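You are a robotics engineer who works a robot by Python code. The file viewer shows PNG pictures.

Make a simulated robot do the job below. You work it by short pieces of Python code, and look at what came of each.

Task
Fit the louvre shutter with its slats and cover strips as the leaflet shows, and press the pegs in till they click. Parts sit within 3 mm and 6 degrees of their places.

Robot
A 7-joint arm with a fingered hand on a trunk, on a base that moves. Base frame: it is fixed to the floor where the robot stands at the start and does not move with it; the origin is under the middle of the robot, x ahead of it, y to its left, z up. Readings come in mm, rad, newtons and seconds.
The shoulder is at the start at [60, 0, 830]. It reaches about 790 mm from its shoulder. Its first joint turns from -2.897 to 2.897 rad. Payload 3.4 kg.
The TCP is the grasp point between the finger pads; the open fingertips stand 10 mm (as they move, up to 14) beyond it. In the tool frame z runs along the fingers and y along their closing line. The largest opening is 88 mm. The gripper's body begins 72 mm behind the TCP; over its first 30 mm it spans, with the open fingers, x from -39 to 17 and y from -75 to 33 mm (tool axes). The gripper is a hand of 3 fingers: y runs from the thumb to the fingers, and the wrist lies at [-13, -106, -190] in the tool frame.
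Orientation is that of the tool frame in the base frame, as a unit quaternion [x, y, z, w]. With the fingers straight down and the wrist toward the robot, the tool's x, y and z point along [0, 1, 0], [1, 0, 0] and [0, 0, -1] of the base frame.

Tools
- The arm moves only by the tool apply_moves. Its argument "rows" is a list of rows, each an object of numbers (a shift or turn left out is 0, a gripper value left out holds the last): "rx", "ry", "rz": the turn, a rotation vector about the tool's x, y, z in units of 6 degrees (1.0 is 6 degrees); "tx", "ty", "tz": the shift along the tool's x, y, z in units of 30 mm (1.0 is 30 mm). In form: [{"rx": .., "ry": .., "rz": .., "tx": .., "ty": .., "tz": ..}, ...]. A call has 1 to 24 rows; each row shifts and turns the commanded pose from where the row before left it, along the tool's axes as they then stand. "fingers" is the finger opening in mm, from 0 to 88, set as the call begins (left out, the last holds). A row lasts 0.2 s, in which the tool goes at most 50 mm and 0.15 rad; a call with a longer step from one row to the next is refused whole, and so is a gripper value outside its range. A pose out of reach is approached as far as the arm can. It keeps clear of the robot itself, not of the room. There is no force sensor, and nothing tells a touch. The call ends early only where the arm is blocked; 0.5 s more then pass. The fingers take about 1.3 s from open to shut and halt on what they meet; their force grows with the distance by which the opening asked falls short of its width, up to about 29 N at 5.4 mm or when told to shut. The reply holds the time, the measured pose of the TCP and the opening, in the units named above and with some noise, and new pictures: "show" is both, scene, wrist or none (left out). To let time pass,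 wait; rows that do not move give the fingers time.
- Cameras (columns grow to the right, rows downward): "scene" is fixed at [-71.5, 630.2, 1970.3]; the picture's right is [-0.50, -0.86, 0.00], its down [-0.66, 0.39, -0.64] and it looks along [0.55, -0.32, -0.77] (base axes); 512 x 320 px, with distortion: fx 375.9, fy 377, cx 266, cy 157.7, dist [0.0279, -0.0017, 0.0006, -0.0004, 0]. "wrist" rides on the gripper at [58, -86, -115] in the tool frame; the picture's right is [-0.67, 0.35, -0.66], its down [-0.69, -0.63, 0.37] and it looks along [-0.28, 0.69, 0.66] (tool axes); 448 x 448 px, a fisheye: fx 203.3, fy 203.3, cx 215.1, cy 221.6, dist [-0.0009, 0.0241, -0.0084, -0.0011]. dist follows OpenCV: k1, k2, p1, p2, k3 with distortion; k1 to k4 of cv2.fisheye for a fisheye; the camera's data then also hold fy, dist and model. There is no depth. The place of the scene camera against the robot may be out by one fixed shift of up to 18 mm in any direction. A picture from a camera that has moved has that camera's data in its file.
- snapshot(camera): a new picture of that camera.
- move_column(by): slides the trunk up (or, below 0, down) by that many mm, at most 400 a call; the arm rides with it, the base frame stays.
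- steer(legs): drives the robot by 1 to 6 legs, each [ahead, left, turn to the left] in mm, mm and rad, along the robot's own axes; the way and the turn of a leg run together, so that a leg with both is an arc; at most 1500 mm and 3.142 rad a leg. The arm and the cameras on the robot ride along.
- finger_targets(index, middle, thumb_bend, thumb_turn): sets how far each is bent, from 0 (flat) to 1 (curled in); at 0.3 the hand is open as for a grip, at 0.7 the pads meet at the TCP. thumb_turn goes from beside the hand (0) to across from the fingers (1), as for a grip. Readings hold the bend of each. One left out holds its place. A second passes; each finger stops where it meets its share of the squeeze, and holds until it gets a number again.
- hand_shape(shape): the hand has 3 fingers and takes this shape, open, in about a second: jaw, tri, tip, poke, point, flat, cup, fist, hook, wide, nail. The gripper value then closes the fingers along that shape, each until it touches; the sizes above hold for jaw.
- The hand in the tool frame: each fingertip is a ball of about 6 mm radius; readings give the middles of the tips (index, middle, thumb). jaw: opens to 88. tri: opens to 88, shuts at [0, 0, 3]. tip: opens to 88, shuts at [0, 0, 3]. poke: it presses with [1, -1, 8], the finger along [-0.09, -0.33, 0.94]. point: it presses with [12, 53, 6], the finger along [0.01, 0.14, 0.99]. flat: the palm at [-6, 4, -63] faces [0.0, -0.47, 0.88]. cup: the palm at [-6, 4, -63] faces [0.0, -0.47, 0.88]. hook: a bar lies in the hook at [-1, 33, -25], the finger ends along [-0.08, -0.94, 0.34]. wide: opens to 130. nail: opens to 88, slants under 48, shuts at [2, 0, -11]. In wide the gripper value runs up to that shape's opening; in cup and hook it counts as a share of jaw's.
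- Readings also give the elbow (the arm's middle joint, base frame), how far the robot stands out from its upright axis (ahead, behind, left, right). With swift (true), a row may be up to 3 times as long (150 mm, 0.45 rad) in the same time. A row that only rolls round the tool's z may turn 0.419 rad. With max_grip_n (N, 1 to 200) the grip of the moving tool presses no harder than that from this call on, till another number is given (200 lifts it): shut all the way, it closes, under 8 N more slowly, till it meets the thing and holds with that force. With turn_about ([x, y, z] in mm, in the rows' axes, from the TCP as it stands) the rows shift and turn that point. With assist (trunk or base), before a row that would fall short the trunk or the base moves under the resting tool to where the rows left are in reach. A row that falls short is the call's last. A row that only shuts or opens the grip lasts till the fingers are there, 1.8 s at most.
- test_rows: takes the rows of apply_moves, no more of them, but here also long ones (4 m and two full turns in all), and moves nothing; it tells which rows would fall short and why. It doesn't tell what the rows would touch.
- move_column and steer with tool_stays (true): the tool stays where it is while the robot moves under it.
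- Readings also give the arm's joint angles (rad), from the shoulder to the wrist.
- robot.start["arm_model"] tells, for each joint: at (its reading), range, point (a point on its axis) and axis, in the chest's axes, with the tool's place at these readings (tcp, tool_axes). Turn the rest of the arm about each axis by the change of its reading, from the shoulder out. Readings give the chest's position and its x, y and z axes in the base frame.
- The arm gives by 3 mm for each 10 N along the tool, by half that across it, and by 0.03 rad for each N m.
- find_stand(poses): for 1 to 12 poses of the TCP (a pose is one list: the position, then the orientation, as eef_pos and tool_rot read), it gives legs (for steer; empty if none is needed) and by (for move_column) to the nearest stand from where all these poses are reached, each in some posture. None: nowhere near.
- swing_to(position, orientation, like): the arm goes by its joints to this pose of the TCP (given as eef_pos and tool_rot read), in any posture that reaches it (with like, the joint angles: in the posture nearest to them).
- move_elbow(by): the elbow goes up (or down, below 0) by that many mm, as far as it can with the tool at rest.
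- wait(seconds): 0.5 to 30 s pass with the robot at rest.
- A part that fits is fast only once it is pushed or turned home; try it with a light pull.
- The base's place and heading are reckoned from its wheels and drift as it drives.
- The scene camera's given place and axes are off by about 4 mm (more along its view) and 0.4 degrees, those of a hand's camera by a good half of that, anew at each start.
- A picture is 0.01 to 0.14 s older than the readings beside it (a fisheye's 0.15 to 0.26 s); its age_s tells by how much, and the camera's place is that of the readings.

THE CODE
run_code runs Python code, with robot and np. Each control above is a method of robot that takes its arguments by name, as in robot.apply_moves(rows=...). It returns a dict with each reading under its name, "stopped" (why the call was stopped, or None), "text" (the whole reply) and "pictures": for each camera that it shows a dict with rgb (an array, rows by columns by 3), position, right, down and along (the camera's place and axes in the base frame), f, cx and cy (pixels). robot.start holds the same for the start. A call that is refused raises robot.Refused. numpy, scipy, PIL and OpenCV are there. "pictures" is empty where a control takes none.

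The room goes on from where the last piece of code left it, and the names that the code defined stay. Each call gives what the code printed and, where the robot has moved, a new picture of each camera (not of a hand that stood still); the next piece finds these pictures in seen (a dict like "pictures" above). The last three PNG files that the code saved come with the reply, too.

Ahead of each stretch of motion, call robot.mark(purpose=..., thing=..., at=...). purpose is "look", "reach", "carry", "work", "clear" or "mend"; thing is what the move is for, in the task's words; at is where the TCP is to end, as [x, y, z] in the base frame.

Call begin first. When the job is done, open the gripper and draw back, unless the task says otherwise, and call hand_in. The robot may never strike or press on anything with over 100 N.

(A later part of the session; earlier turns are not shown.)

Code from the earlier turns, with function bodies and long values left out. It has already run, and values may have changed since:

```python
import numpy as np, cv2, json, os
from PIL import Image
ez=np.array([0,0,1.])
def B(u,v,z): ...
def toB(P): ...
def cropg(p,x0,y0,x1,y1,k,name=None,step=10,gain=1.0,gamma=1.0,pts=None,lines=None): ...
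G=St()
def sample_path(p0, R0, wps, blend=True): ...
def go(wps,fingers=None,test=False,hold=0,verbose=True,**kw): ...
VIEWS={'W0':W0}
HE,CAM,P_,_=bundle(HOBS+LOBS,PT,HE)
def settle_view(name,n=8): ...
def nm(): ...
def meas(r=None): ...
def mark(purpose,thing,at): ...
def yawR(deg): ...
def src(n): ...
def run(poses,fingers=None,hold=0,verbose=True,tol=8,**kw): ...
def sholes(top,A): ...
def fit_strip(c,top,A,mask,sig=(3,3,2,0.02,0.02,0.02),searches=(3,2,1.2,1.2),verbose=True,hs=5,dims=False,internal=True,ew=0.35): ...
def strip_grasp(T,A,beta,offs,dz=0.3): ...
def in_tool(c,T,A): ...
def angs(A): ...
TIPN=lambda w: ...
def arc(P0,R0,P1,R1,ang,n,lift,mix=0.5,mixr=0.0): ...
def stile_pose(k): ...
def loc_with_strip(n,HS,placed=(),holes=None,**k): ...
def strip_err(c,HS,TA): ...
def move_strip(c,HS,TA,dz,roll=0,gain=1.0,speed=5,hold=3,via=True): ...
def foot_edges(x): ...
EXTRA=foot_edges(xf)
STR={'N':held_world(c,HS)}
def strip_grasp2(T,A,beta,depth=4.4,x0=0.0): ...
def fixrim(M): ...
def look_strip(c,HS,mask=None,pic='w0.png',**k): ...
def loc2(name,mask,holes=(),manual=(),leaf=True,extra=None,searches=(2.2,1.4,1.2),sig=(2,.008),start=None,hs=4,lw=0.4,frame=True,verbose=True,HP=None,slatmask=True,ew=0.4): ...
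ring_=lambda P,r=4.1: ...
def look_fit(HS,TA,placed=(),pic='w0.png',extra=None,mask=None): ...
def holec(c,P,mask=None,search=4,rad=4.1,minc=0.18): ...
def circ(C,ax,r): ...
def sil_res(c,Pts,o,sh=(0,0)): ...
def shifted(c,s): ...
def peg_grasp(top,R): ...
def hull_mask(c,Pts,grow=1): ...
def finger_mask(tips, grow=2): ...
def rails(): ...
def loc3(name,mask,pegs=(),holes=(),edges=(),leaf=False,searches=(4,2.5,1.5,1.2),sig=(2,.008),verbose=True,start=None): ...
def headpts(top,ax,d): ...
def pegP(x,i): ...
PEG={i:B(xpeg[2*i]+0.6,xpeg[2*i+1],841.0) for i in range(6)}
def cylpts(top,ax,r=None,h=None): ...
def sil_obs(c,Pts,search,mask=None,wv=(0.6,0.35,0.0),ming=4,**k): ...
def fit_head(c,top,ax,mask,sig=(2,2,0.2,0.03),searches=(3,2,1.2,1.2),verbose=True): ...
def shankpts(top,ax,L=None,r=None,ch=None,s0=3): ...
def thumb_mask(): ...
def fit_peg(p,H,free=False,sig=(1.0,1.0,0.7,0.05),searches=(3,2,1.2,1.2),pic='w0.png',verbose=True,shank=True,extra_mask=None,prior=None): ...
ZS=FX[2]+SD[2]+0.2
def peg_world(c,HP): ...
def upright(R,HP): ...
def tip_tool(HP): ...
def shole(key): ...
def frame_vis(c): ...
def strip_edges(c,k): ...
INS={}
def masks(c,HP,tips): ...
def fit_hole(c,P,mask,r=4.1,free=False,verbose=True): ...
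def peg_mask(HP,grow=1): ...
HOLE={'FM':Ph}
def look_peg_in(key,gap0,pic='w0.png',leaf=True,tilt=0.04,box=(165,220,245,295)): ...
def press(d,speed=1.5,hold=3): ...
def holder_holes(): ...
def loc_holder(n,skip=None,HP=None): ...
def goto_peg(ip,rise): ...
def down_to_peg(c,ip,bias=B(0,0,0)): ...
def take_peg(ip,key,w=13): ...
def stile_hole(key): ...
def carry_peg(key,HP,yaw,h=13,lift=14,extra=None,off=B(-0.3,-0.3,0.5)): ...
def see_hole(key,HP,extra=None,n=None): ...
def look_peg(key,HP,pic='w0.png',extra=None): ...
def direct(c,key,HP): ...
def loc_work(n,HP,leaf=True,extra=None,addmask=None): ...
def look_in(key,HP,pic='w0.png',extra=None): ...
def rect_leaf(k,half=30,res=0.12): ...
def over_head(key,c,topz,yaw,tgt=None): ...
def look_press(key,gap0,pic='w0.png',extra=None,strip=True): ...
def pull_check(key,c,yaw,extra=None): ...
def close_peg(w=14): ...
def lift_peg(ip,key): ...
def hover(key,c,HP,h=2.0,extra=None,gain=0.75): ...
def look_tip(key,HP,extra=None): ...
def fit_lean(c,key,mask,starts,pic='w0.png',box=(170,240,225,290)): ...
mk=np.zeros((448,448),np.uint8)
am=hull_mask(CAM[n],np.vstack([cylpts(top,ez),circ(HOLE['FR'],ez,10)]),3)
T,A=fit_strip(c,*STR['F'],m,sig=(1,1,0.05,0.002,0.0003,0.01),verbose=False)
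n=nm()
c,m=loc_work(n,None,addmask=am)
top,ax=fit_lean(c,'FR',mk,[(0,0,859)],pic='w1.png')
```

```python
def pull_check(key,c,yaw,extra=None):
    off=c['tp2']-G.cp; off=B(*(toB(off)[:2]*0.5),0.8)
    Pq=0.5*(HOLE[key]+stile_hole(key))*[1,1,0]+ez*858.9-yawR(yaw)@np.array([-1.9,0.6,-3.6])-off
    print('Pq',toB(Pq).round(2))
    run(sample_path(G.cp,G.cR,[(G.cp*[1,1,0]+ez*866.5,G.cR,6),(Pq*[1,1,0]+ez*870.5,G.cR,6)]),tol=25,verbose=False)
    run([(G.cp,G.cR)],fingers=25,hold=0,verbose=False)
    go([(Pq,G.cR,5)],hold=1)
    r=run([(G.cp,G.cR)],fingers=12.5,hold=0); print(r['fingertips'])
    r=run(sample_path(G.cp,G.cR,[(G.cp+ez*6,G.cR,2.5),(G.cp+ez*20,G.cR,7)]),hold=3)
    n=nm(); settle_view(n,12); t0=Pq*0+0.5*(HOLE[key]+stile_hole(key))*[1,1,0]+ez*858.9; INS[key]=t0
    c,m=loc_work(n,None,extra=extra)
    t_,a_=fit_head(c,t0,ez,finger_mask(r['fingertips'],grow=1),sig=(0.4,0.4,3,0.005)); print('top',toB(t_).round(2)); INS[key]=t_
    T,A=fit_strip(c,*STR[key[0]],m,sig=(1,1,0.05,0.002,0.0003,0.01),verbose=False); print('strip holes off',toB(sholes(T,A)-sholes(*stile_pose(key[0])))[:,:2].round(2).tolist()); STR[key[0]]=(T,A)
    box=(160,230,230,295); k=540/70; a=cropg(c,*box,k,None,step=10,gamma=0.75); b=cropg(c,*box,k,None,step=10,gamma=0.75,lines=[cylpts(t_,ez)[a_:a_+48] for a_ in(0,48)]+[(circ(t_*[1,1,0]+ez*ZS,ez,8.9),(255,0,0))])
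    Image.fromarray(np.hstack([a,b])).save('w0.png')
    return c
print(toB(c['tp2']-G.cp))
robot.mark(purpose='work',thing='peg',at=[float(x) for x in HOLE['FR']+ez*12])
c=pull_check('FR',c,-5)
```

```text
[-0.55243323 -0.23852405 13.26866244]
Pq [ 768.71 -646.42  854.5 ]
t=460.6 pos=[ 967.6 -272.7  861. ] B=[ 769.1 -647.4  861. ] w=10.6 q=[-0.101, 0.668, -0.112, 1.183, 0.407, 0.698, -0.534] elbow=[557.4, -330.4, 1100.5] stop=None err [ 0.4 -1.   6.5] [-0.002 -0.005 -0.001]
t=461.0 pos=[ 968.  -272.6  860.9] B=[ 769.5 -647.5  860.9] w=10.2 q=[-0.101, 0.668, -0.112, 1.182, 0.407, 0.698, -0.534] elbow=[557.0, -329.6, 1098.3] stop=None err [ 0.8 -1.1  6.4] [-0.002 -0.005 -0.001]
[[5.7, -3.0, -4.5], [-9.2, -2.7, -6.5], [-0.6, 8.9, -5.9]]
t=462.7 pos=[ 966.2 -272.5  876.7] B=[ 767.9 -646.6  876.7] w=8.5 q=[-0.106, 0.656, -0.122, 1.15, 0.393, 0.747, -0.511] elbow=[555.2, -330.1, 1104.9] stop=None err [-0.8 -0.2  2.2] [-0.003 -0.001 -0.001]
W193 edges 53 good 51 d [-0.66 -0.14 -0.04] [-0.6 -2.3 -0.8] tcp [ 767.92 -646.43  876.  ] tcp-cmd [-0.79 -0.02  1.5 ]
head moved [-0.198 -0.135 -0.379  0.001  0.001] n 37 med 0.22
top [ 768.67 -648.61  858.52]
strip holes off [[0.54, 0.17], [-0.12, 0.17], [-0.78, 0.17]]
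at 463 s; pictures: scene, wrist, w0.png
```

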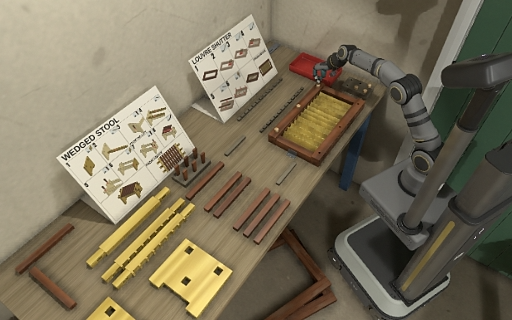

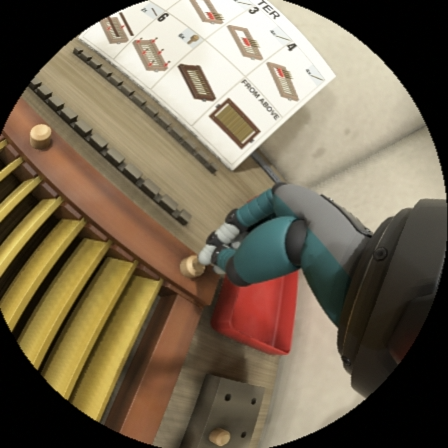

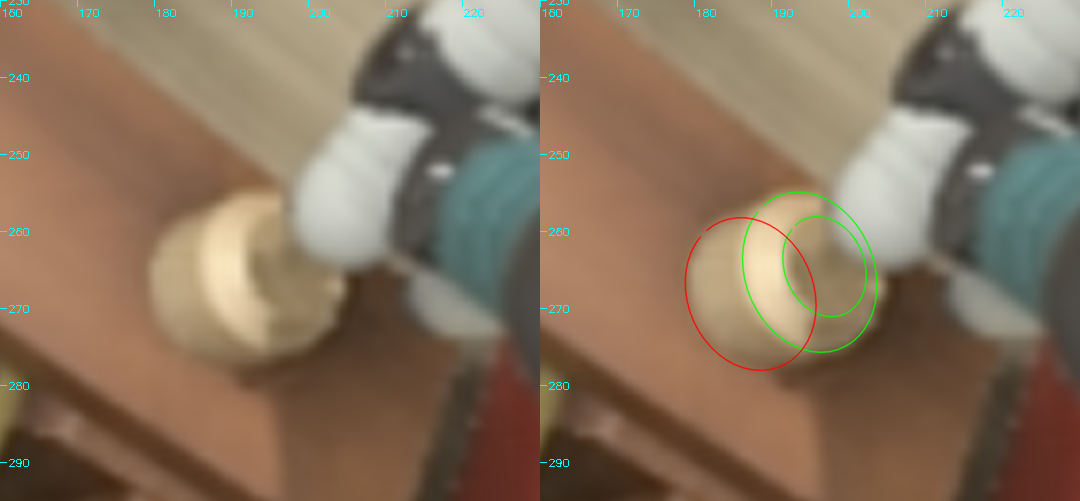

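```python
tp=np.array(G.last['fingertips']); 
ls=[]
for t_,col in zip(tp,[(255,0,0),(0,255,0),(0,0,255)]):
    P=c['tp2']+c['tR2']@t_; ax_=P-c['position']; ax_/=np.linalg.norm(ax_)
    ls.append((circ(P,ax_,6),col))
a=cropg(c,170,190,290,310,5,None,step=20,gamma=0.7); b=cropg(c,170,190,290,310,5,None,step=20,gamma=0.7,lines=ls)
Image.fromarray(np.hstack([a,b])).save('w0.png')
# history of crossed states
for i,r in enumerate(G.log[-75:]):
    t=np.array(r['fingertips']); 
    print(i,r['t'],r['width'],r['bend'],r['fingertips'])
```

```text
0 330.9 44.6 [0.49, 0.5, 0.51, 1.0] [[4.2, 28.2, 3.8], [-8.9, 27.8, 2.7], [-0.4, -29.3, 2.9]]
1 334.1 28.1 [0.56, 0.56, 0.57, 1.0] [[4.9, 20.8, 2.7], [-9.2, 20.3, 4.4], [0.5, -21.7, 2.9]]
2 335.8 28.1 [0.56, 0.56, 0.57, 1.0] [[4.9, 20.8, 2.7], [-9.2, 20.3, 4.4], [0.5, -21.7, 2.9]]
3 337.6 7.3 [0.71, 0.63, 0.68, 1.0] [[3.8, 4.4, 1.5], [-8.7, 12.5, 4.6], [5.6, -3.5, 0.6]]
4 340.4 9.6 [0.67, 0.66, 0.66, 1.0] [[5.1, 10.2, 3.2], [-10.2, 10.6, 3.2], [0.1, -10.7, 1.9]]
5 342.5 24.9 [0.59, 0.59, 0.59, 1.0] [[4.8, 18.3, 2.9], [-10.4, 17.5, 3.5], [-0.2, -18.9, 1.8]]
6 344.3 14.9 [0.65, 0.64, 0.63, 1.0] [[4.9, 12.1, 2.3], [-8.6, 12.5, 2.6], [1.3, -12.2, 1.3]]
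7 346.1 13.0 [0.64, 0.64, 0.64, 1.0] [[5.0, 12.7, 3.3], [-10.0, 12.2, 4.0], [-0.6, -12.7, 1.8]]
8 348.3 12.5 [0.65, 0.64, 0.65, 1.0] [[5.0, 12.7, 3.3], [-10.0, 12.2, 4.0], [-0.1, -14.3, 2.7]]
9 351.4 12.5 [0.65, 0.64, 0.65, 1.0] [[5.0, 12.7, 3.3], [-10.0, 12.2, 4.0], [-0.1, -14.3, 2.7]]
10 352.8 12.5 [0.65, 0.64, 0.65, 1.0] [[5.0, 12.7, 3.3], [-10.0, 12.2, 4.0], [-0.1, -14.3, 2.7]]
11 354.2 12.5 [0.65, 0.64, 0.65, 1.0] [[5.0, 12.7, 3.3], [-10.0, 12.2, 4.0], [-0.1, -14.3, 2.7]]
12 356.1 12.6 [0.64, 0.65, 0.65, 1.0] [[5.0, 12.7, 3.3], [-10.0, 12.2, 4.0], [-0.1, -14.3, 2.7]]
13 357.9 22.6 [0.58, 0.58, 0.59, 1.0] [[5.2, 18.7, 3.8], [-10.3, 19.7, 4.5], [0.1, -20.4, 3.1]]
14 359.2 22.6 [0.58, 0.58, 0.59, 1.0] [[5.2, 18.7, 3.8], [-10.3, 19.7, 4.5], [0.1, -20.4, 3.1]]
15 360.8 0.0 [0.73, 0.72, 0.79, 1.0] [[4.6, -4.7, 0.9], [-10.7, 0.7, 0.9], [-1.5, 6.4, -2.1]]
16 362.1 0.0 [0.74, 0.73, 0.79, 1.0] [[3.5, -5.3, 0.1], [-7.7, -0.2, 1.2], [-0.4, 6.2, -1.7]]
17 363.4 0.0 [0.74, 0.73, 0.79, 1.0] [[3.5, -5.3, 0.1], [-7.7, -0.2, 1.2], [-0.4, 6.2, -1.7]]
18 364.9 0.0 [0.74, 0.73, 0.79, 1.0] [[4.0, -6.4, 0.2], [-7.7, -0.5, 1.0], [-0.4, 6.2, -1.7]]
19 366.4 0.0 [0.74, 0.73, 0.79, 1.0] [[4.0, -6.4, 0.2], [-7.7, -0.5, 1.0], [-0.4, 6.2, -1.7]]
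20 367.7 0.0 [0.74, 0.73, 0.79, 1.0] [[4.0, -6.4, 0.2], [-9.0, -1.3, 0.4], [-1.2, 5.4, -1.4]]
21 368.9 0.0 [0.74, 0.73, 0.79, 1.0] [[4.0, -5.4, -0.2], [-9.8, -1.5, 1.3], [-0.9, 6.9, -3.4]]
22 370.2 24.5 [0.59, 0.58, 0.6, 1.0] [[5.0, 19.1, 3.4], [-8.2, 19.9, 2.7], [0.4, -20.1, 3.4]]
23 371.7 24.5 [0.59, 0.58, 0.6, 1.0] [[5.0, 19.1, 3.4], [-8.2, 19.9, 2.7], [0.4, -20.1, 3.4]]
24 373.1 12.8 [0.65, 0.66, 0.65, 1.0] [[5.4, 12.0, 2.5], [-10.2, 10.8, 3.6], [0.0, -11.7, 1.8]]
25 374.9 13.7 [0.64, 0.64, 0.64, 1.0] [[4.4, 13.6, 4.9], [-9.2, 11.5, 2.9], [-0.4, -12.8, 1.7]]
26 375.9 0.0 [0.69, 0.71, 0.71, 1.0] [[5.1, 3.3, 4.7], [-9.7, 3.4, 2.8], [-0.7, -6.1, 3.3]]
27 377.6 0.0 [0.72, 0.72, 0.75, 1.0] [[4.4, -3.4, 2.1], [-10.2, -0.3, 0.9], [-1.4, 1.1, -0.4]]
28 378.9 0.0 [0.72, 0.72, 0.75, 1.0] [[5.4, -2.4, 0.7], [-10.4, -0.8, 0.7], [-1.4, 1.1, -0.4]]
29 380.2 0.0 [0.72, 0.72, 0.75, 1.0] [[6.1, -3.9, 2.0], [-10.4, -0.1, 1.5], [-1.8, 1.3, -0.1]]
30 383.5 26.6 [0.59, 0.58, 0.58, 1.0] [[4.7, 19.4, 3.3], [-9.9, 17.9, 2.8], [-0.3, -18.8, 2.8]]
31 384.9 26.6 [0.59, 0.58, 0.58, 1.0] [[4.7, 19.4, 3.3], [-9.9, 17.9, 2.8], [-0.3, -18.8, 2.8]]
32 386.7 11.8 [0.65, 0.65, 0.64, 1.0] [[4.7, 11.8, 3.2], [-9.8, 10.7, 2.5], [0.4, -12.7, 1.6]]
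33 389.1 13.6 [0.65, 0.65, 0.63, 1.0] [[4.7, 11.8, 3.2], [-9.4, 12.7, 2.6], [1.0, -12.9, 1.8]]
34 393.9 10.2 [0.64, 0.64, 0.65, 1.0] [[4.9, 12.2, 5.0], [-8.1, 11.9, 3.9], [0.2, -14.4, 3.0]]
35 395.3 10.2 [0.64, 0.64, 0.65, 1.0] [[4.9, 12.2, 5.0], [-8.1, 11.9, 3.9], [0.2, -14.4, 3.0]]
36 396.4 10.2 [0.64, 0.64, 0.65, 1.0] [[4.9, 12.2, 5.0], [-8.1, 11.9, 3.9], [0.2, -14.4, 3.0]]
37 398.3 10.2 [0.64, 0.65, 0.65, 1.0] [[4.9, 12.2, 5.0], [-9.6, 10.7, 4.2], [0.2, -14.4, 3.0]]
38 399.7 23.5 [0.59, 0.59, 0.58, 1.0] [[4.8, 17.9, 3.8], [-8.8, 18.0, 3.5], [0.2, -19.0, 1.4]]
39 400.9 23.9 [0.59, 0.59, 0.58, 1.0] [[4.8, 17.9, 3.8], [-8.8, 18.0, 3.5], [0.2, -19.0, 1.4]]
40 402.5 0.0 [0.72, 0.72, 0.73, 1.0] [[5.5, -2.1, 3.0], [-10.2, 0.0, 0.9], [-2.4, 0.7, -1.4]]
41 404.2 0.0 [0.72, 0.72, 0.74, 1.0] [[4.8, -3.0, 2.0], [-8.8, -0.6, 2.1], [-0.6, 1.0, -0.7]]
42 405.5 0.0 [0.72, 0.72, 0.74, 1.0] [[4.8, -3.0, 2.0], [-8.8, -0.6, 2.1], [-0.6, 1.0, -0.7]]
43 407.8 0.0 [0.73, 0.72, 0.74, 1.0] [[4.9, -2.7, 0.9], [-8.6, 0.4, 1.1], [-0.6, 1.0, -0.7]]
44 409.0 0.0 [0.72, 0.72, 0.74, 1.0] [[4.3, -3.1, 1.6], [-8.6, 0.4, 1.1], [-0.6, 1.0, -0.7]]
45 410.2 24.7 [0.59, 0.59, 0.59, 1.0] [[4.8, 17.3, 2.6], [-8.3, 19.1, 2.9], [0.3, -18.8, 1.5]]
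46 411.2 24.7 [0.59, 0.58, 0.58, 1.0] [[4.8, 17.3, 2.6], [-8.3, 19.1, 2.9], [0.3, -18.8, 1.5]]
47 412.4 14.3 [0.66, 0.66, 0.63, 1.0] [[6.7, 10.9, 2.8], [-10.0, 12.2, 3.4], [1.5, -11.2, 1.4]]
48 414.1 12.3 [0.64, 0.65, 0.64, 1.0] [[4.8, 12.0, 3.9], [-10.0, 12.2, 3.4], [-0.6, -13.1, 2.1]]
49 418.9 26.0 [0.58, 0.58, 0.58, 1.0] [[5.1, 19.1, 4.2], [-9.8, 18.9, 2.3], [-0.3, -19.6, 1.8]]
50 420.3 26.0 [0.58, 0.58, 0.58, 1.0] [[5.1, 19.1, 4.2], [-9.8, 18.9, 2.3], [-0.3, -19.6, 1.8]]
51 421.9 11.1 [0.71, 0.63, 0.67, 1.0] [[5.6, 4.9, 0.5], [-8.6, 13.8, 3.4], [4.5, -5.9, 0.4]]
52 424.3 14.5 [0.64, 0.64, 0.63, 1.0] [[4.6, 12.1, 3.0], [-8.6, 13.8, 3.4], [-0.6, -13.1, 1.8]]
53 426.6 26.0 [0.59, 0.59, 0.57, 1.0] [[5.1, 17.7, 3.6], [-9.5, 18.3, 3.4], [-0.1, -19.7, 1.5]]
54 428.2 15.6 [0.65, 0.66, 0.63, 1.0] [[5.0, 11.8, 3.3], [-8.8, 11.9, 1.7], [0.8, -11.6, 2.2]]
55 431.0 13.8 [0.65, 0.65, 0.63, 1.0] [[5.0, 11.8, 3.3], [-9.5, 10.3, 2.3], [0.5, -13.7, 1.7]]
56 433.6 13.9 [0.66, 0.66, 0.63, 1.0] [[5.3, 11.3, 2.7], [-10.4, 10.5, 3.8], [0.5, -13.7, 1.7]]
57 435.4 13.1 [0.65, 0.65, 0.64, 1.0] [[5.3, 11.3, 2.7], [-8.8, 12.4, 2.8], [-0.5, -14.9, 3.1]]
58 436.3 13.1 [0.65, 0.65, 0.64, 1.0] [[5.3, 11.3, 2.7], [-8.8, 12.4, 2.8], [-0.5, -14.9, 3.1]]
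59 437.4 13.1 [0.65, 0.65, 0.64, 1.0] [[5.3, 11.3, 2.7], [-8.8, 12.4, 2.8], [-0.5, -14.9, 3.1]]
60 439.1 13.1 [0.65, 0.65, 0.64, 1.0] [[5.3, 11.3, 2.7], [-8.8, 12.4, 2.8], [-0.5, -14.9, 3.1]]
61 440.4 13.1 [0.65, 0.65, 0.64, 1.0] [[5.3, 11.3, 2.7], [-8.8, 12.4, 2.8], [-0.5, -14.9, 3.1]]
62 441.6 22.0 [0.59, 0.59, 0.6, 1.0] [[5.0, 17.6, 3.2], [-10.3, 18.1, 3.1], [0.2, -18.0, 2.6]]
63 443.1 22.5 [0.59, 0.59, 0.6, 1.0] [[5.0, 17.6, 3.2], [-10.3, 18.1, 3.1], [0.2, -18.0, 2.6]]
64 444.7 0.1 [0.71, 0.71, 0.7, 1.0] [[5.5, -0.8, 1.9], [-8.9, 2.0, 2.6], [-1.8, 2.8, 0.4]]
65 446.8 0.1 [0.75, 0.74, 0.73, 1.0] [[4.8, -8.1, -1.2], [-9.7, -3.7, -2.4], [-1.6, 13.9, -4.7]]
66 448.1 0.1 [0.75, 0.74, 0.73, 1.0] [[4.8, -8.1, -1.2], [-9.4, -4.3, -0.6], [-1.6, 13.9, -4.7]]
67 449.8 0.1 [0.75, 0.74, 0.73, 1.0] [[3.9, -8.2, -1.4], [-9.0, -5.6, -1.9], [-1.6, 13.9, -4.7]]
68 451.7 0.1 [0.76, 0.75, 0.73, 1.0] [[3.5, -8.5, -1.8], [-9.0, -5.6, -1.9], [-1.6, 13.9, -4.7]]
69 452.6 0.1 [0.76, 0.75, 0.73, 1.0] [[3.5, -8.5, -1.8], [-9.0, -5.6, -1.9], [-1.6, 13.9, -4.7]]
70 454.1 0.1 [0.75, 0.74, 0.74, 1.0] [[4.2, -6.9, -1.0], [-9.2, -4.3, -2.1], [-1.9, 14.2, -6.0]]
71 459.3 10.2 [0.75, 0.75, 0.78, 1.0] [[4.9, -2.0, -3.1], [-9.2, -2.7, -6.5], [-0.6, 8.9, -5.9]]
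72 460.6 10.6 [0.75, 0.75, 0.78, 1.0] [[5.7, -3.0, -4.5], [-9.2, -2.7, -6.5], [-0.6, 8.9, -5.9]]
73 461.0 10.2 [0.75, 0.75, 0.78, 1.0] [[5.7, -3.0, -4.5], [-9.2, -2.7, -6.5], [-0.6, 8.9, -5.9]]
74 462.7 8.5 [0.75, 0.75, 0.78, 1.0] [[5.2, -3.3, -2.4], [-9.2, -2.7, -6.5], [-0.6, 8.9, -5.9]]
at 463 s; pictures: w0.png
```

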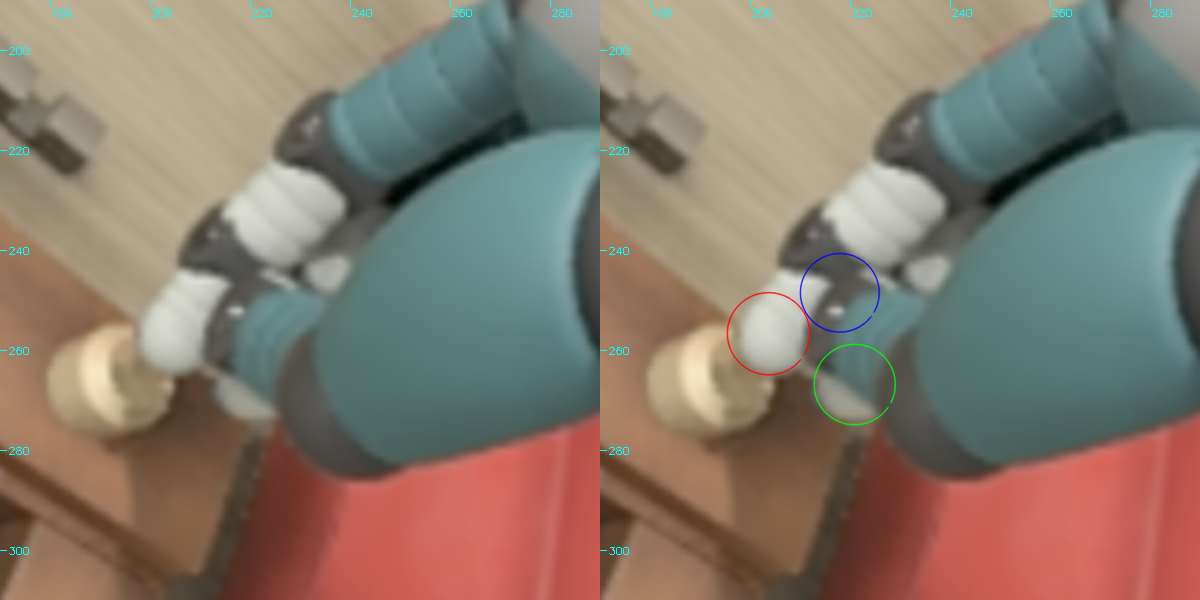

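```python
robot.mark(purpose='mend',thing='peg',at=[float(x) for x in G.cp])
r=robot.finger_targets(thumb_bend=0.9); G.last=r; print(r['bend'],r['fingertips'])
r=robot.finger_targets(index=0.55,middle=0.55); G.last=r; print(r['bend'],r['fingertips'])
```

```text
[0.72, 0.7, 0.84, 1.0] [[6.4, 4.1, 0.6], [-10.3, 8.8, 0.8], [0.0, 16.6, -9.8]]
[0.54, 0.55, 0.86, 1.0] [[5.2, 24.1, 3.7], [-9.2, 22.0, 2.9], [4.8, 19.8, -13.3]]
at 465 s; pictures: scene, wrist
```

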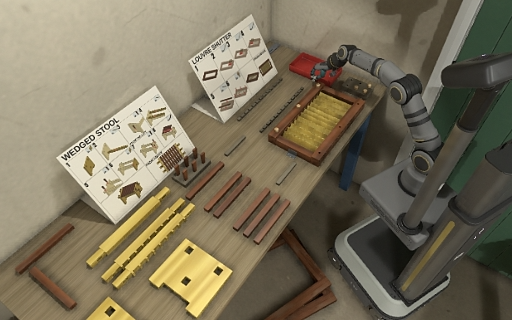

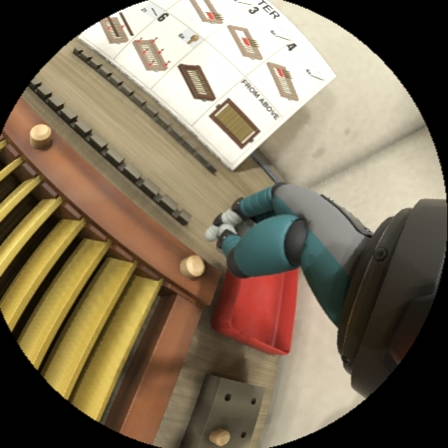

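```python
r=run([(G.cp,G.cR)],fingers=28,hold=1); print(r['bend'],r['fingertips'])
n=nm(); settle_view(n,12); c,m=loc_work(n,None)
t_,a_=fit_head(c,INS['FR'],ez,finger_mask(r['fingertips'],grow=1),sig=(0.6,0.6,3,0.005)); print('top',toB(t_).round(2),'in tool',(c['tR2'].T@(t_-c['tp2'])).round(2))
box=(160,230,230,295); k=540/70; a=cropg(c,*box,k,None,step=10,gamma=0.75); b=cropg(c,*box,k,None,step=10,gamma=0.75,lines=[cylpts(t_,ez)[a_:a_+48] for a_ in(0,48)]+[(circ(t_*[1,1,0]+ez*ZS,ez,8.9),(255,0,0))])
Image.fromarray(np.hstack([a,b])).save('w0.png')
```

```text
t=465.9 pos=[ 966.2 -272.5  876.6] B=[ 767.9 -646.6  876.6] w=28.9 q=[-0.106, 0.656, -0.122, 1.15, 0.393, 0.747, -0.511] elbow=[555.2, -330.1, 1104.9] stop=None err [-0.8 -0.2  2.1] [-0.003 -0.001 -0.001]
[0.57, 0.57, 0.56, 1.0] [[5.0, 19.8, 4.6], [-9.5, 20.4, 2.3], [1.0, -20.6, 2.3]]
W194 edges 66 good 65 d [-0.7  -0.16  0.13] [-0.6 -2.2 -1. ] tcp [ 767.92 -646.47  876.01] tcp-cmd [-0.79 -0.06  1.51]
head moved [-0.182  0.048  0.261  0.     0.   ] n 42 med 0.15
top [ 768.48 -648.57  858.78] in tool [-2.13  0.67 17.22]
at 466 s; pictures: scene, wrist, w0.png
```

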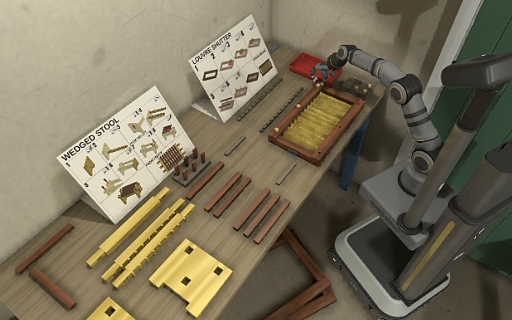

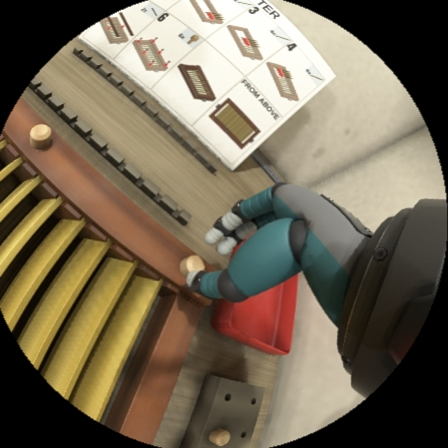

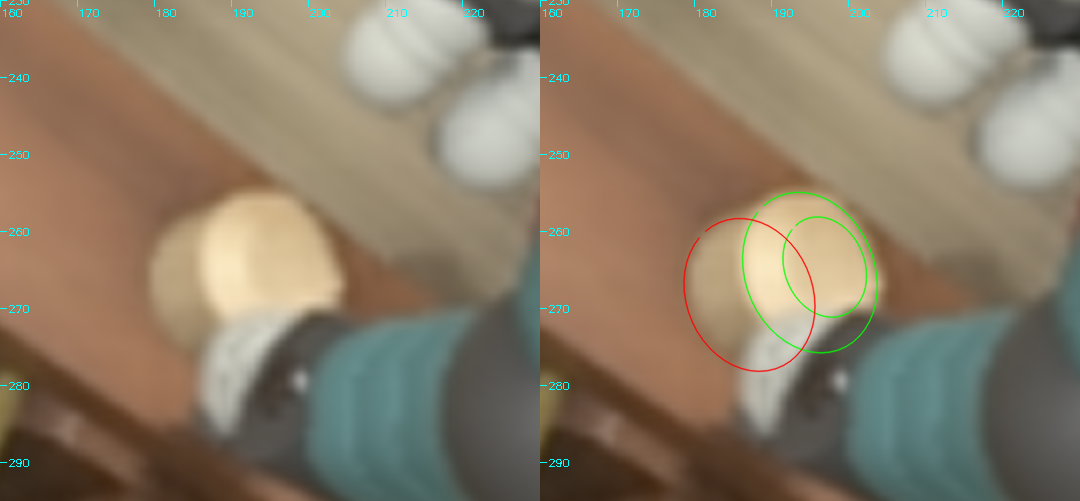

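```python
robot.mark(purpose='work',thing='peg',at=[float(x) for x in t_])
d=t_-c['tR2']@np.array([-1.5,0.6,-3.6])-c['tp2']; d[2]+=0.5; print(toB(d))
r=go([(G.cp+d,G.cR,7)],hold=1)
if abs(meas(r)[0][2]-G.cp[2])<3:
    r=run([(G.cp,G.cR)],fingers=12.5,hold=0); print(r['fingertips'])
    r=run(sample_path(G.cp,G.cR,[(G.cp+ez*6,G.cR,2.5),(G.cp+ez*20,G.cR,7)]),hold=3); print(r['fingertips'])
    n=nm(); settle_view(n,12); c,m=loc_work(n,None)
    t_,a_=fit_head(c,t_,ez,finger_mask(r['fingertips'],grow=1),sig=(0.4,0.4,3,0.005)); print('top',toB(t_).round(2)); INS['FR']=t_
    box=(160,230,230,295); k=540/70; a=cropg(c,*box,k,None,step=10,gamma=0.75); b=cropg(c,*box,k,None,step=10,gamma=0.75,lines=[cylpts(t_,ez)[a_:a_+48] for a_ in(0,48)]+[(circ(t_*[1,1,0]+ez*ZS,ez,8.9),(255,0,0))])
    Image.fromarray(np.hstack([a,b])).save('w0.png')
```

```text
[  0.11942161  -0.529044   -20.3202486 ]
t=467.0 pos=[ 966.9 -274.3  853.5] B=[ 767.8 -648.6  853.5] w=28.9 q=[-0.096, 0.672, -0.105, 1.194, 0.407, 0.689, -0.539] elbow=[555.7, -329.2, 1100.4] stop=None err [-1.  -1.6 -0.7] [-0.003 -0.001 -0.001]
t=469.2 pos=[ 967.1 -274.2  853.2] B=[ 768.1 -648.6  853.2] w=15.0 q=[-0.093, 0.672, -0.105, 1.192, 0.407, 0.691, -0.541] elbow=[558.5, -331.5, 1098.9] stop=None err [-0.8 -1.6 -1. ] [ 0.    -0.002  0.002]
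[[4.5, 11.8, 1.9], [-9.2, 11.9, 2.9], [0.7, -12.4, 0.7]]
t=471.0 pos=[ 965.7 -275.   875.4] B=[ 766.5 -648.7  875.4] w=13.6 q=[-0.098, 0.654, -0.115, 1.154, 0.393, 0.747, -0.517] elbow=[553.1, -330.8, 1103.7] stop=None err [-2.4 -1.8  1.2] [-0.001 -0.    -0.001]
[[5.3, 12.6, 4.6], [-9.2, 11.9, 2.9], [-0.2, -12.9, 1.6]]
W195 edges 71 good 69 d [-0.3   0.03  0.5 ] [-1.1 -2.3 -1.5] tcp [ 766.54 -649.01  875.98] tcp-cmd [-2.28 -2.07  1.8 ]
head moved [ 0.157 -0.239 -0.184 -0.     0.001] n 42 med 0.19
top [ 768.64 -648.81  858.6 ]
at 471 s; pictures: scene, wrist, w0.png
```

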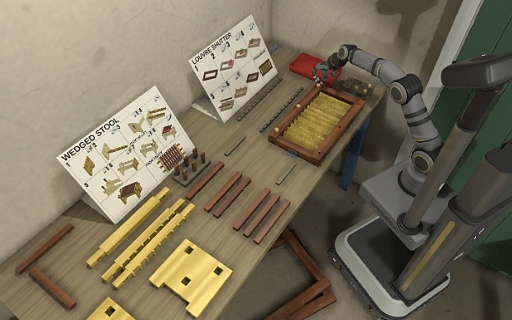

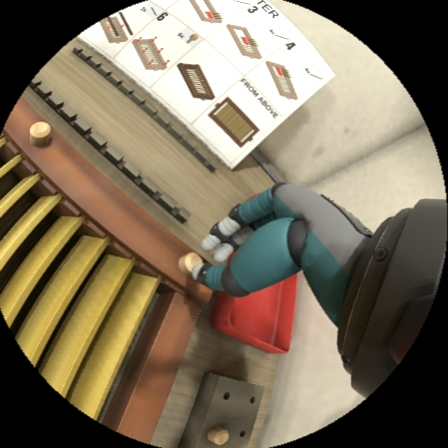

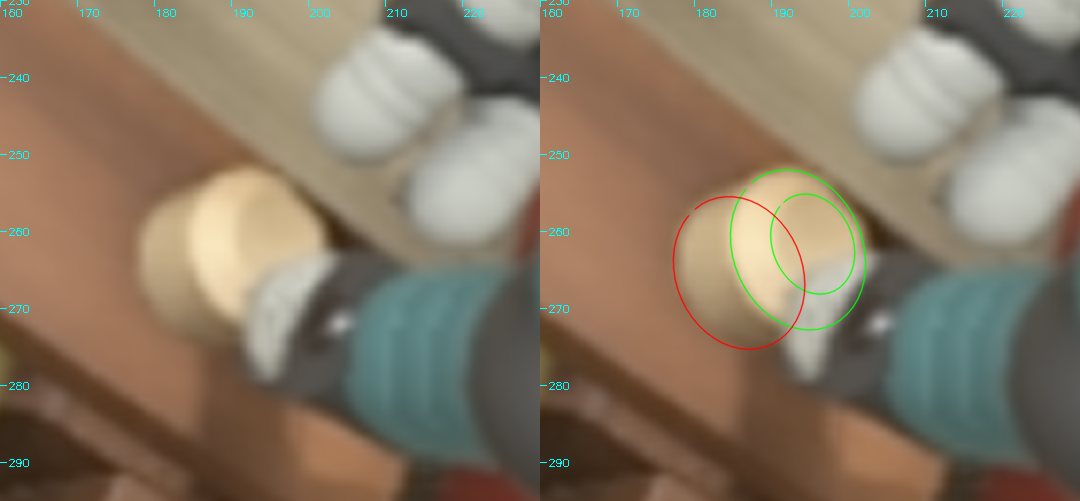

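```python
print({k:toB(v).round(1) for k,v in PEG.items()})
c=goto_peg(2,0)
```

```text
{0: array([ 581.9, -755.9,  841. ]), 1: array([ 581.9, -800.9,  841. ]), 2: array([ 627.6, -755.6,  841. ])}
t=473.8 pos=[ 882.3 -431.1  858. ] B=[ 626.  -756.5  858. ] w=26.1 q=[-0.25, 0.36, -0.499, 1.702, 0.124, 0.485, 0.098] elbow=[487.7, -333.1, 1153.4] stop=None err [-1.4 -2.4  2.4] [0.002 0.    0.002]
loc W196 edges 48 0.15 sil 58 0.22 pts 1 0.32 d [-1.08  0.57  1.85] [10.2 -1.3 -3.6] sd [0.14 0.13 0.15]
head moved [-0.219 -0.359 -0.003  0.002  0.   ] n 45 med 0.1
peg top in tool [ 0.93  1.61 18.57]
at 474 s; pictures: scene, wrist, w0.png
```

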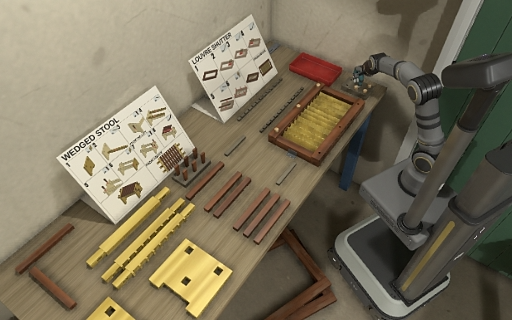

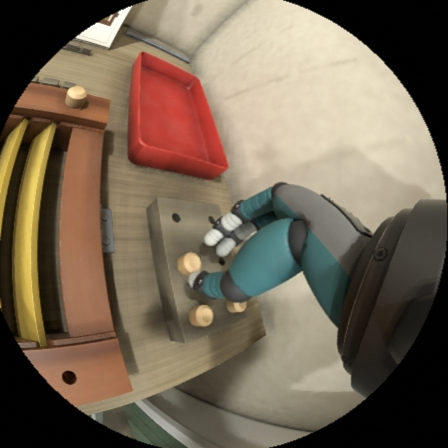

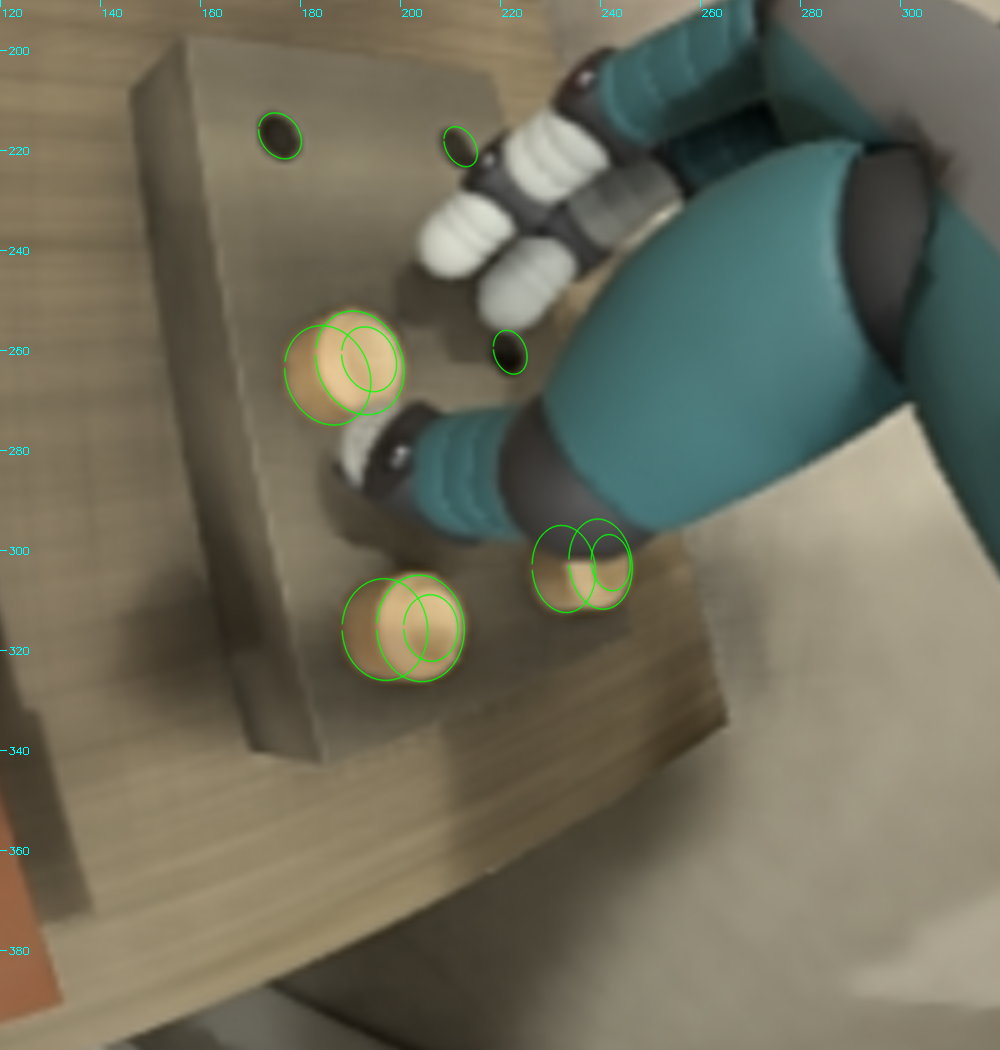

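```python
c,t=down_to_peg(c,2,bias=-0.6*G.cR[:,0])
```

```text
move [  1.06   0.19 -21.86]
t=475.4 pos=[ 882.5 -429.4  835.9] B=[ 626.9 -755.1  835.9] w=26.4 q=[-0.234, 0.391, -0.478, 1.737, 0.145, 0.419, 0.086] elbow=[496.1, -332.8, 1148.4] stop=None err [-1.6 -1.1  2.2] [ 0.    -0.002  0.004]
loc W197 edges 48 0.21 sil 41 0.11 pts 1 0.20 d [-0.48  0.59  1.27] [ 7.7 -7.2 -2.1] sd [0.07 0.08 0.15]
head moved [ 0.044 -0.201  0.004 -0.002 -0.   ] n 36 med 0.1
peg top in tool [-0.67  1.65 -4.03] [[4.2, 19.3, 2.8], [-9.0, 18.8, 3.5], [0.0, -19.3, 2.3]]
at 475 s; pictures: scene, wrist, w0.png
```

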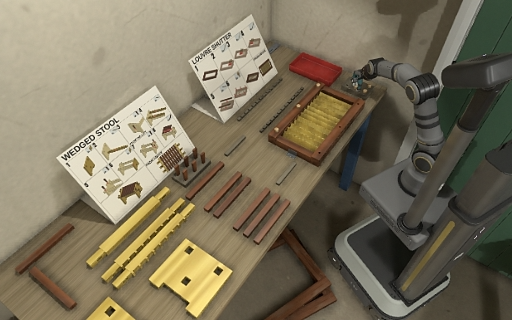

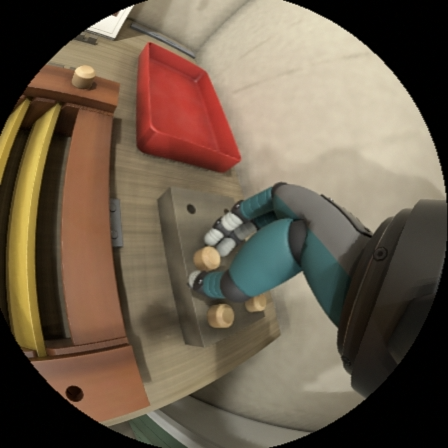

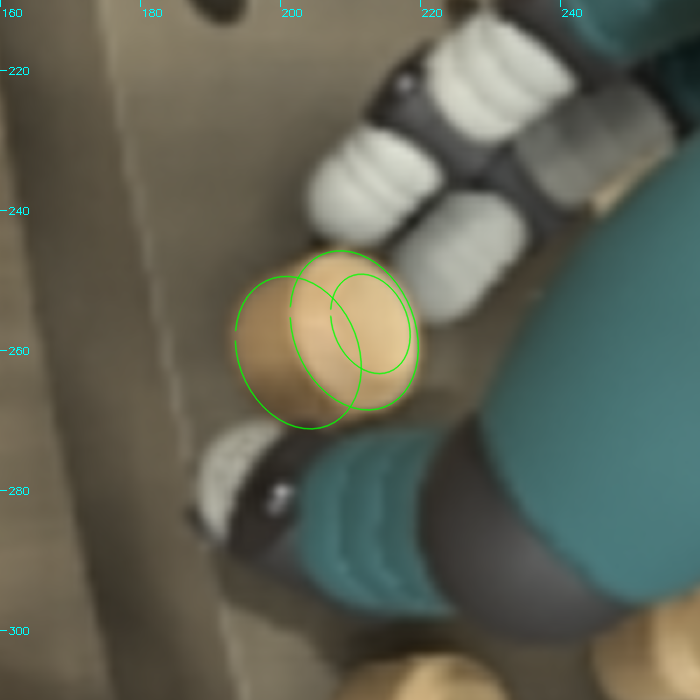

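```python
if close_peg(14): c,HP=lift_peg(2,'NM')
```

```text
t=477.0 pos=[ 881.9 -430.9  836. ] B=[ 625.8 -756.2  836. ] w=15.8 q=[-0.234, 0.391, -0.478, 1.737, 0.145, 0.419, 0.086] elbow=[496.1, -332.8, 1148.4] stop=None err [-2.7 -2.2  2.3] [ 0.002 -0.002  0.004]
[[5.2, 11.7, 2.8], [-8.9, 11.9, 3.0], [0.3, -12.6, 1.8]]
grip ok True
t=479.8 pos=[ 880.9 -421.6  885.3] B=[ 628.8 -747.3  885.3] w=14.7 q=[-0.291, 0.316, -0.522, 1.667, 0.072, 0.564, 0.15] elbow=[477.8, -330.5, 1155.9] stop=None err [-1.7 -1.4 -0.4] [0.002 0.    0.004]
[[5.2, 11.7, 2.8], [-9.4, 11.9, 2.8], [1.7, -13.3, 2.3]]
W198
peg top [-2.18  0.04 -3.44] ax [-0.002 -0.024 -1.   ] tip [-2.1   0.84 30.25] L,r 21.2 3.7 n 36 23 med 0.19 0.11
at 480 s; pictures: scene, wrist, w0.png
```

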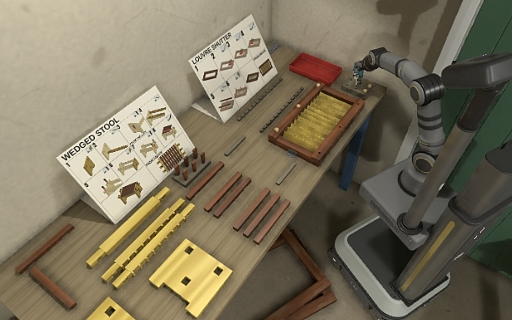

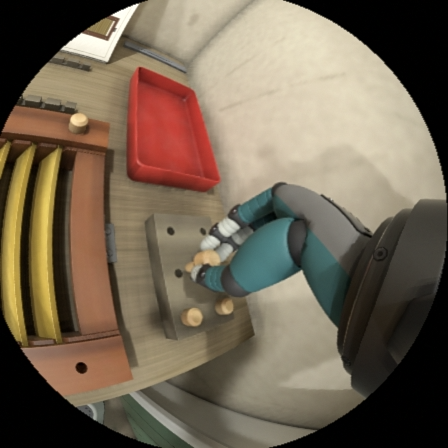

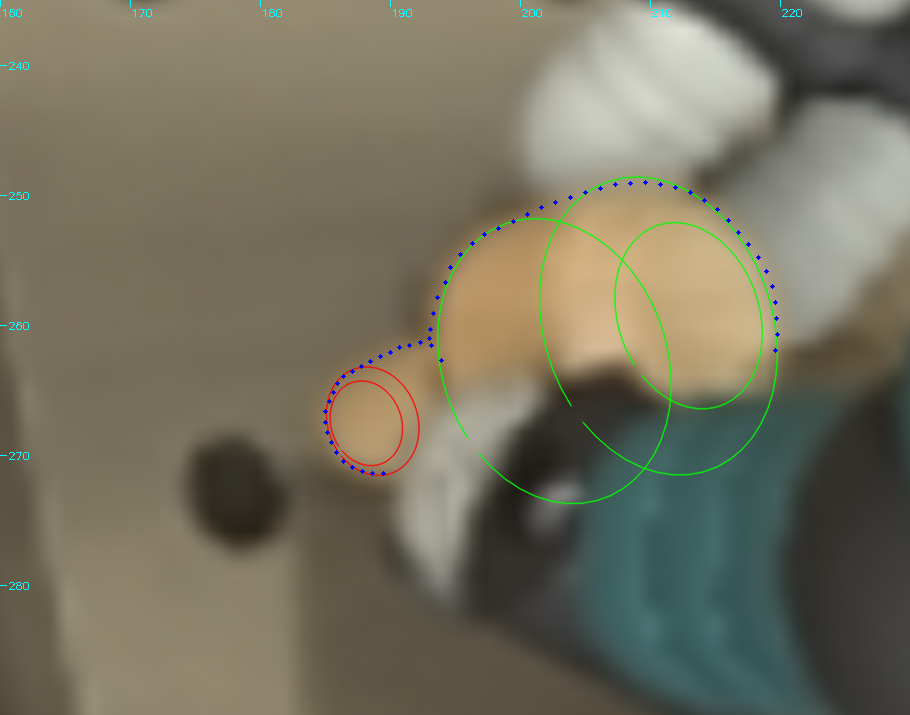

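```python
YW=-15
c,HP=carry_peg('NM',HP,YW,h=13,lift=12,extra=EXTRA)
```

```text
9 every row is in reach
fingertips at the last pose, as now bent (base frame): [[714.0, -205.0, 885.0], [717.0, -219.0, 885.0], [690.0, -213.0, 886.0]]
t=483.2 pos=[ 711.  -204.3  889.3] B=[ 563.5 -479.2  889.3] w=12.1 q=[-0.684, -0.279, -0.243, 2.265, -0.412, 0.578, 0.546] elbow=[345.9, -376.9, 1175.3] stop=None err [-2.  -3.   2.1] [ 0.002  0.001 -0.   ]
W199 edges 94 good 79 d [-2.13  0.39  1.02] [-1.  -0.4  1.1] tcp [ 562.3  -478.14  889.66] tcp-cmd [-3.17 -1.96  2.46]
peg top [-2.45 -0.54 -3.45] ax [-0.005 -0.032 -0.999] tip [-2.27  0.53 30.23] L,r 21.2 3.7 n 28 20 med 0.15 0.24
strip holes off [[-0.16, 0.64, 0.91], [0.21, 0.64, 0.53], [0.58, 0.64, 0.16]]
hole [ 565.19 -478.55  844.45] r 4.10 n 36 sd [0.08 0.08]
strip hole - stile hole [0.44 0.28 0.  ]
tip-hole [-3.38 -1.7  14.96] ax [ 0.001 -0.     1.   ]
at 483 s; pictures: scene, wrist, w1.png, w0.png
```

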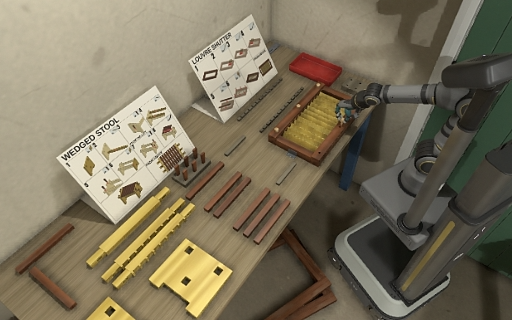

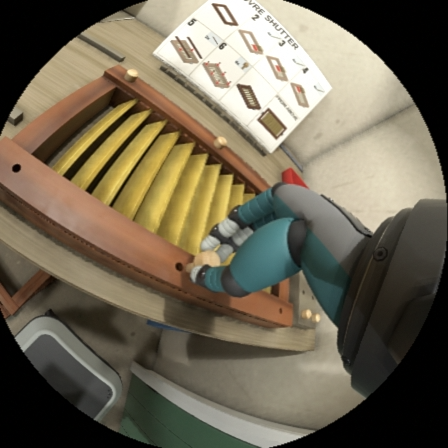

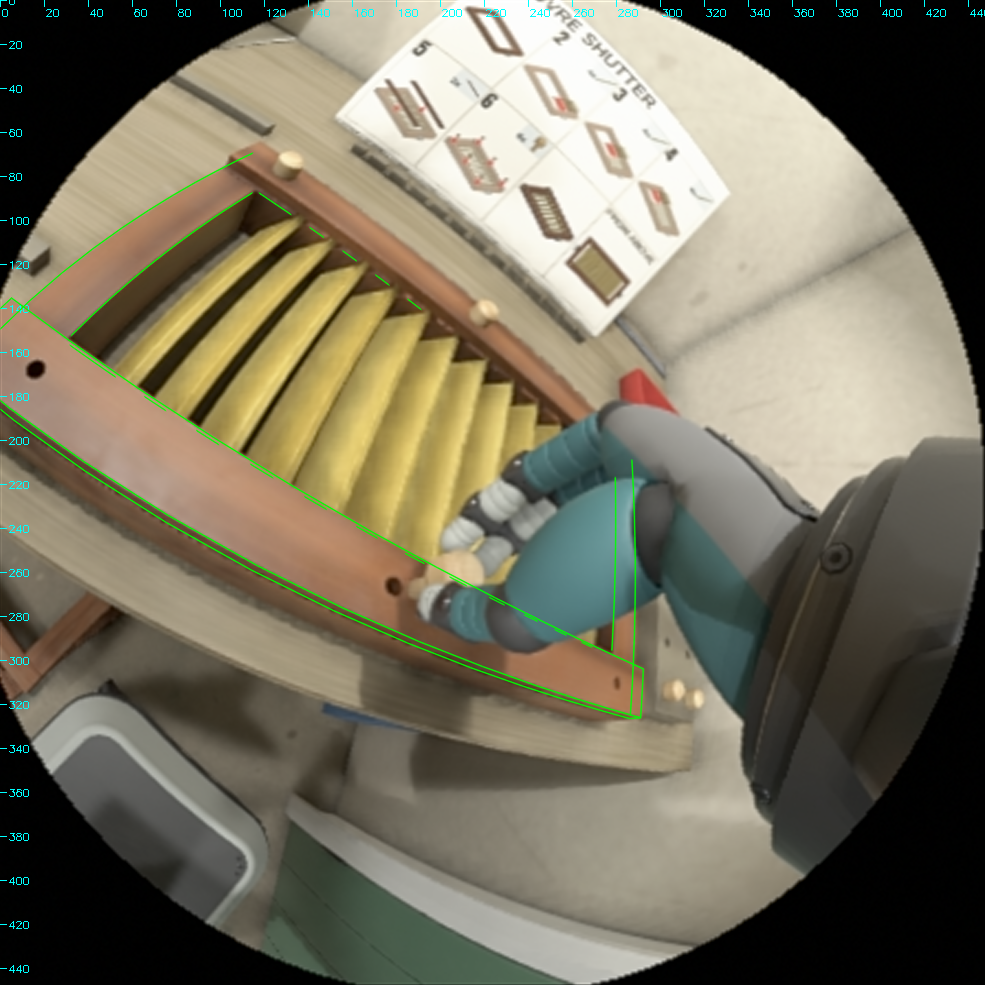

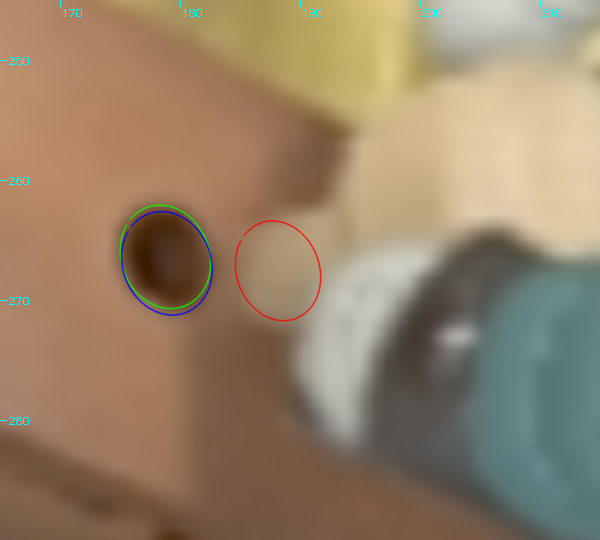

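```python
HP=fit_peg(VIEWS['W199'],HP,sig=(.6,.6,.5,.04),pic=None)
c,e=hover('NM',c,HP,h=2.6,extra=EXTRA,gain=0.8)
```

```text
peg top [-2.39 -0.64 -3.57] ax [-0.005 -0.033 -0.999] tip [-2.21  0.47 30.11] L,r 21.2 3.7 n 28 20 med 0.14 0.23
move [  3.24   1.4  -12.52] [-0.001  0.008  0.   ]
t=484.8 pos=[ 713.  -200.6  874.7] B=[ 566.9 -476.7  874.7] w=12.1 q=[-0.675, -0.244, -0.229, 2.279, -0.429, 0.541, 0.576] elbow=[350.8, -372.4, 1178.1] stop=None err [-1.8 -1.9  0. ] [-0.004 -0.     0.001]
W200 edges 104 good 84 d [-1.94 -1.17  1.95] [-0.1  2.2  0.9] tcp [ 565.63 -477.63  876.68] tcp-cmd [-3.07 -2.85  2.  ]
peg top [-2.29 -0.82 -3.8 ] ax [-0.004 -0.032 -0.999] tip [-2.16  0.25 29.88] L,r 21.2 3.7 n 32 22 med 0.12 0.15
tip-hole [-0.67 -1.37  2.15] refit [-0.85 -1.27  2.38] ax [-0.     0.005  1.   ]
hole [ 565.35 -479.21  844.45] r 4.10 n 20 sd [0.11 0.1 ]
direct tip-hole [-0.82 -0.72  2.15]
at 485 s; pictures: scene, wrist, w0.png, w1.png
```

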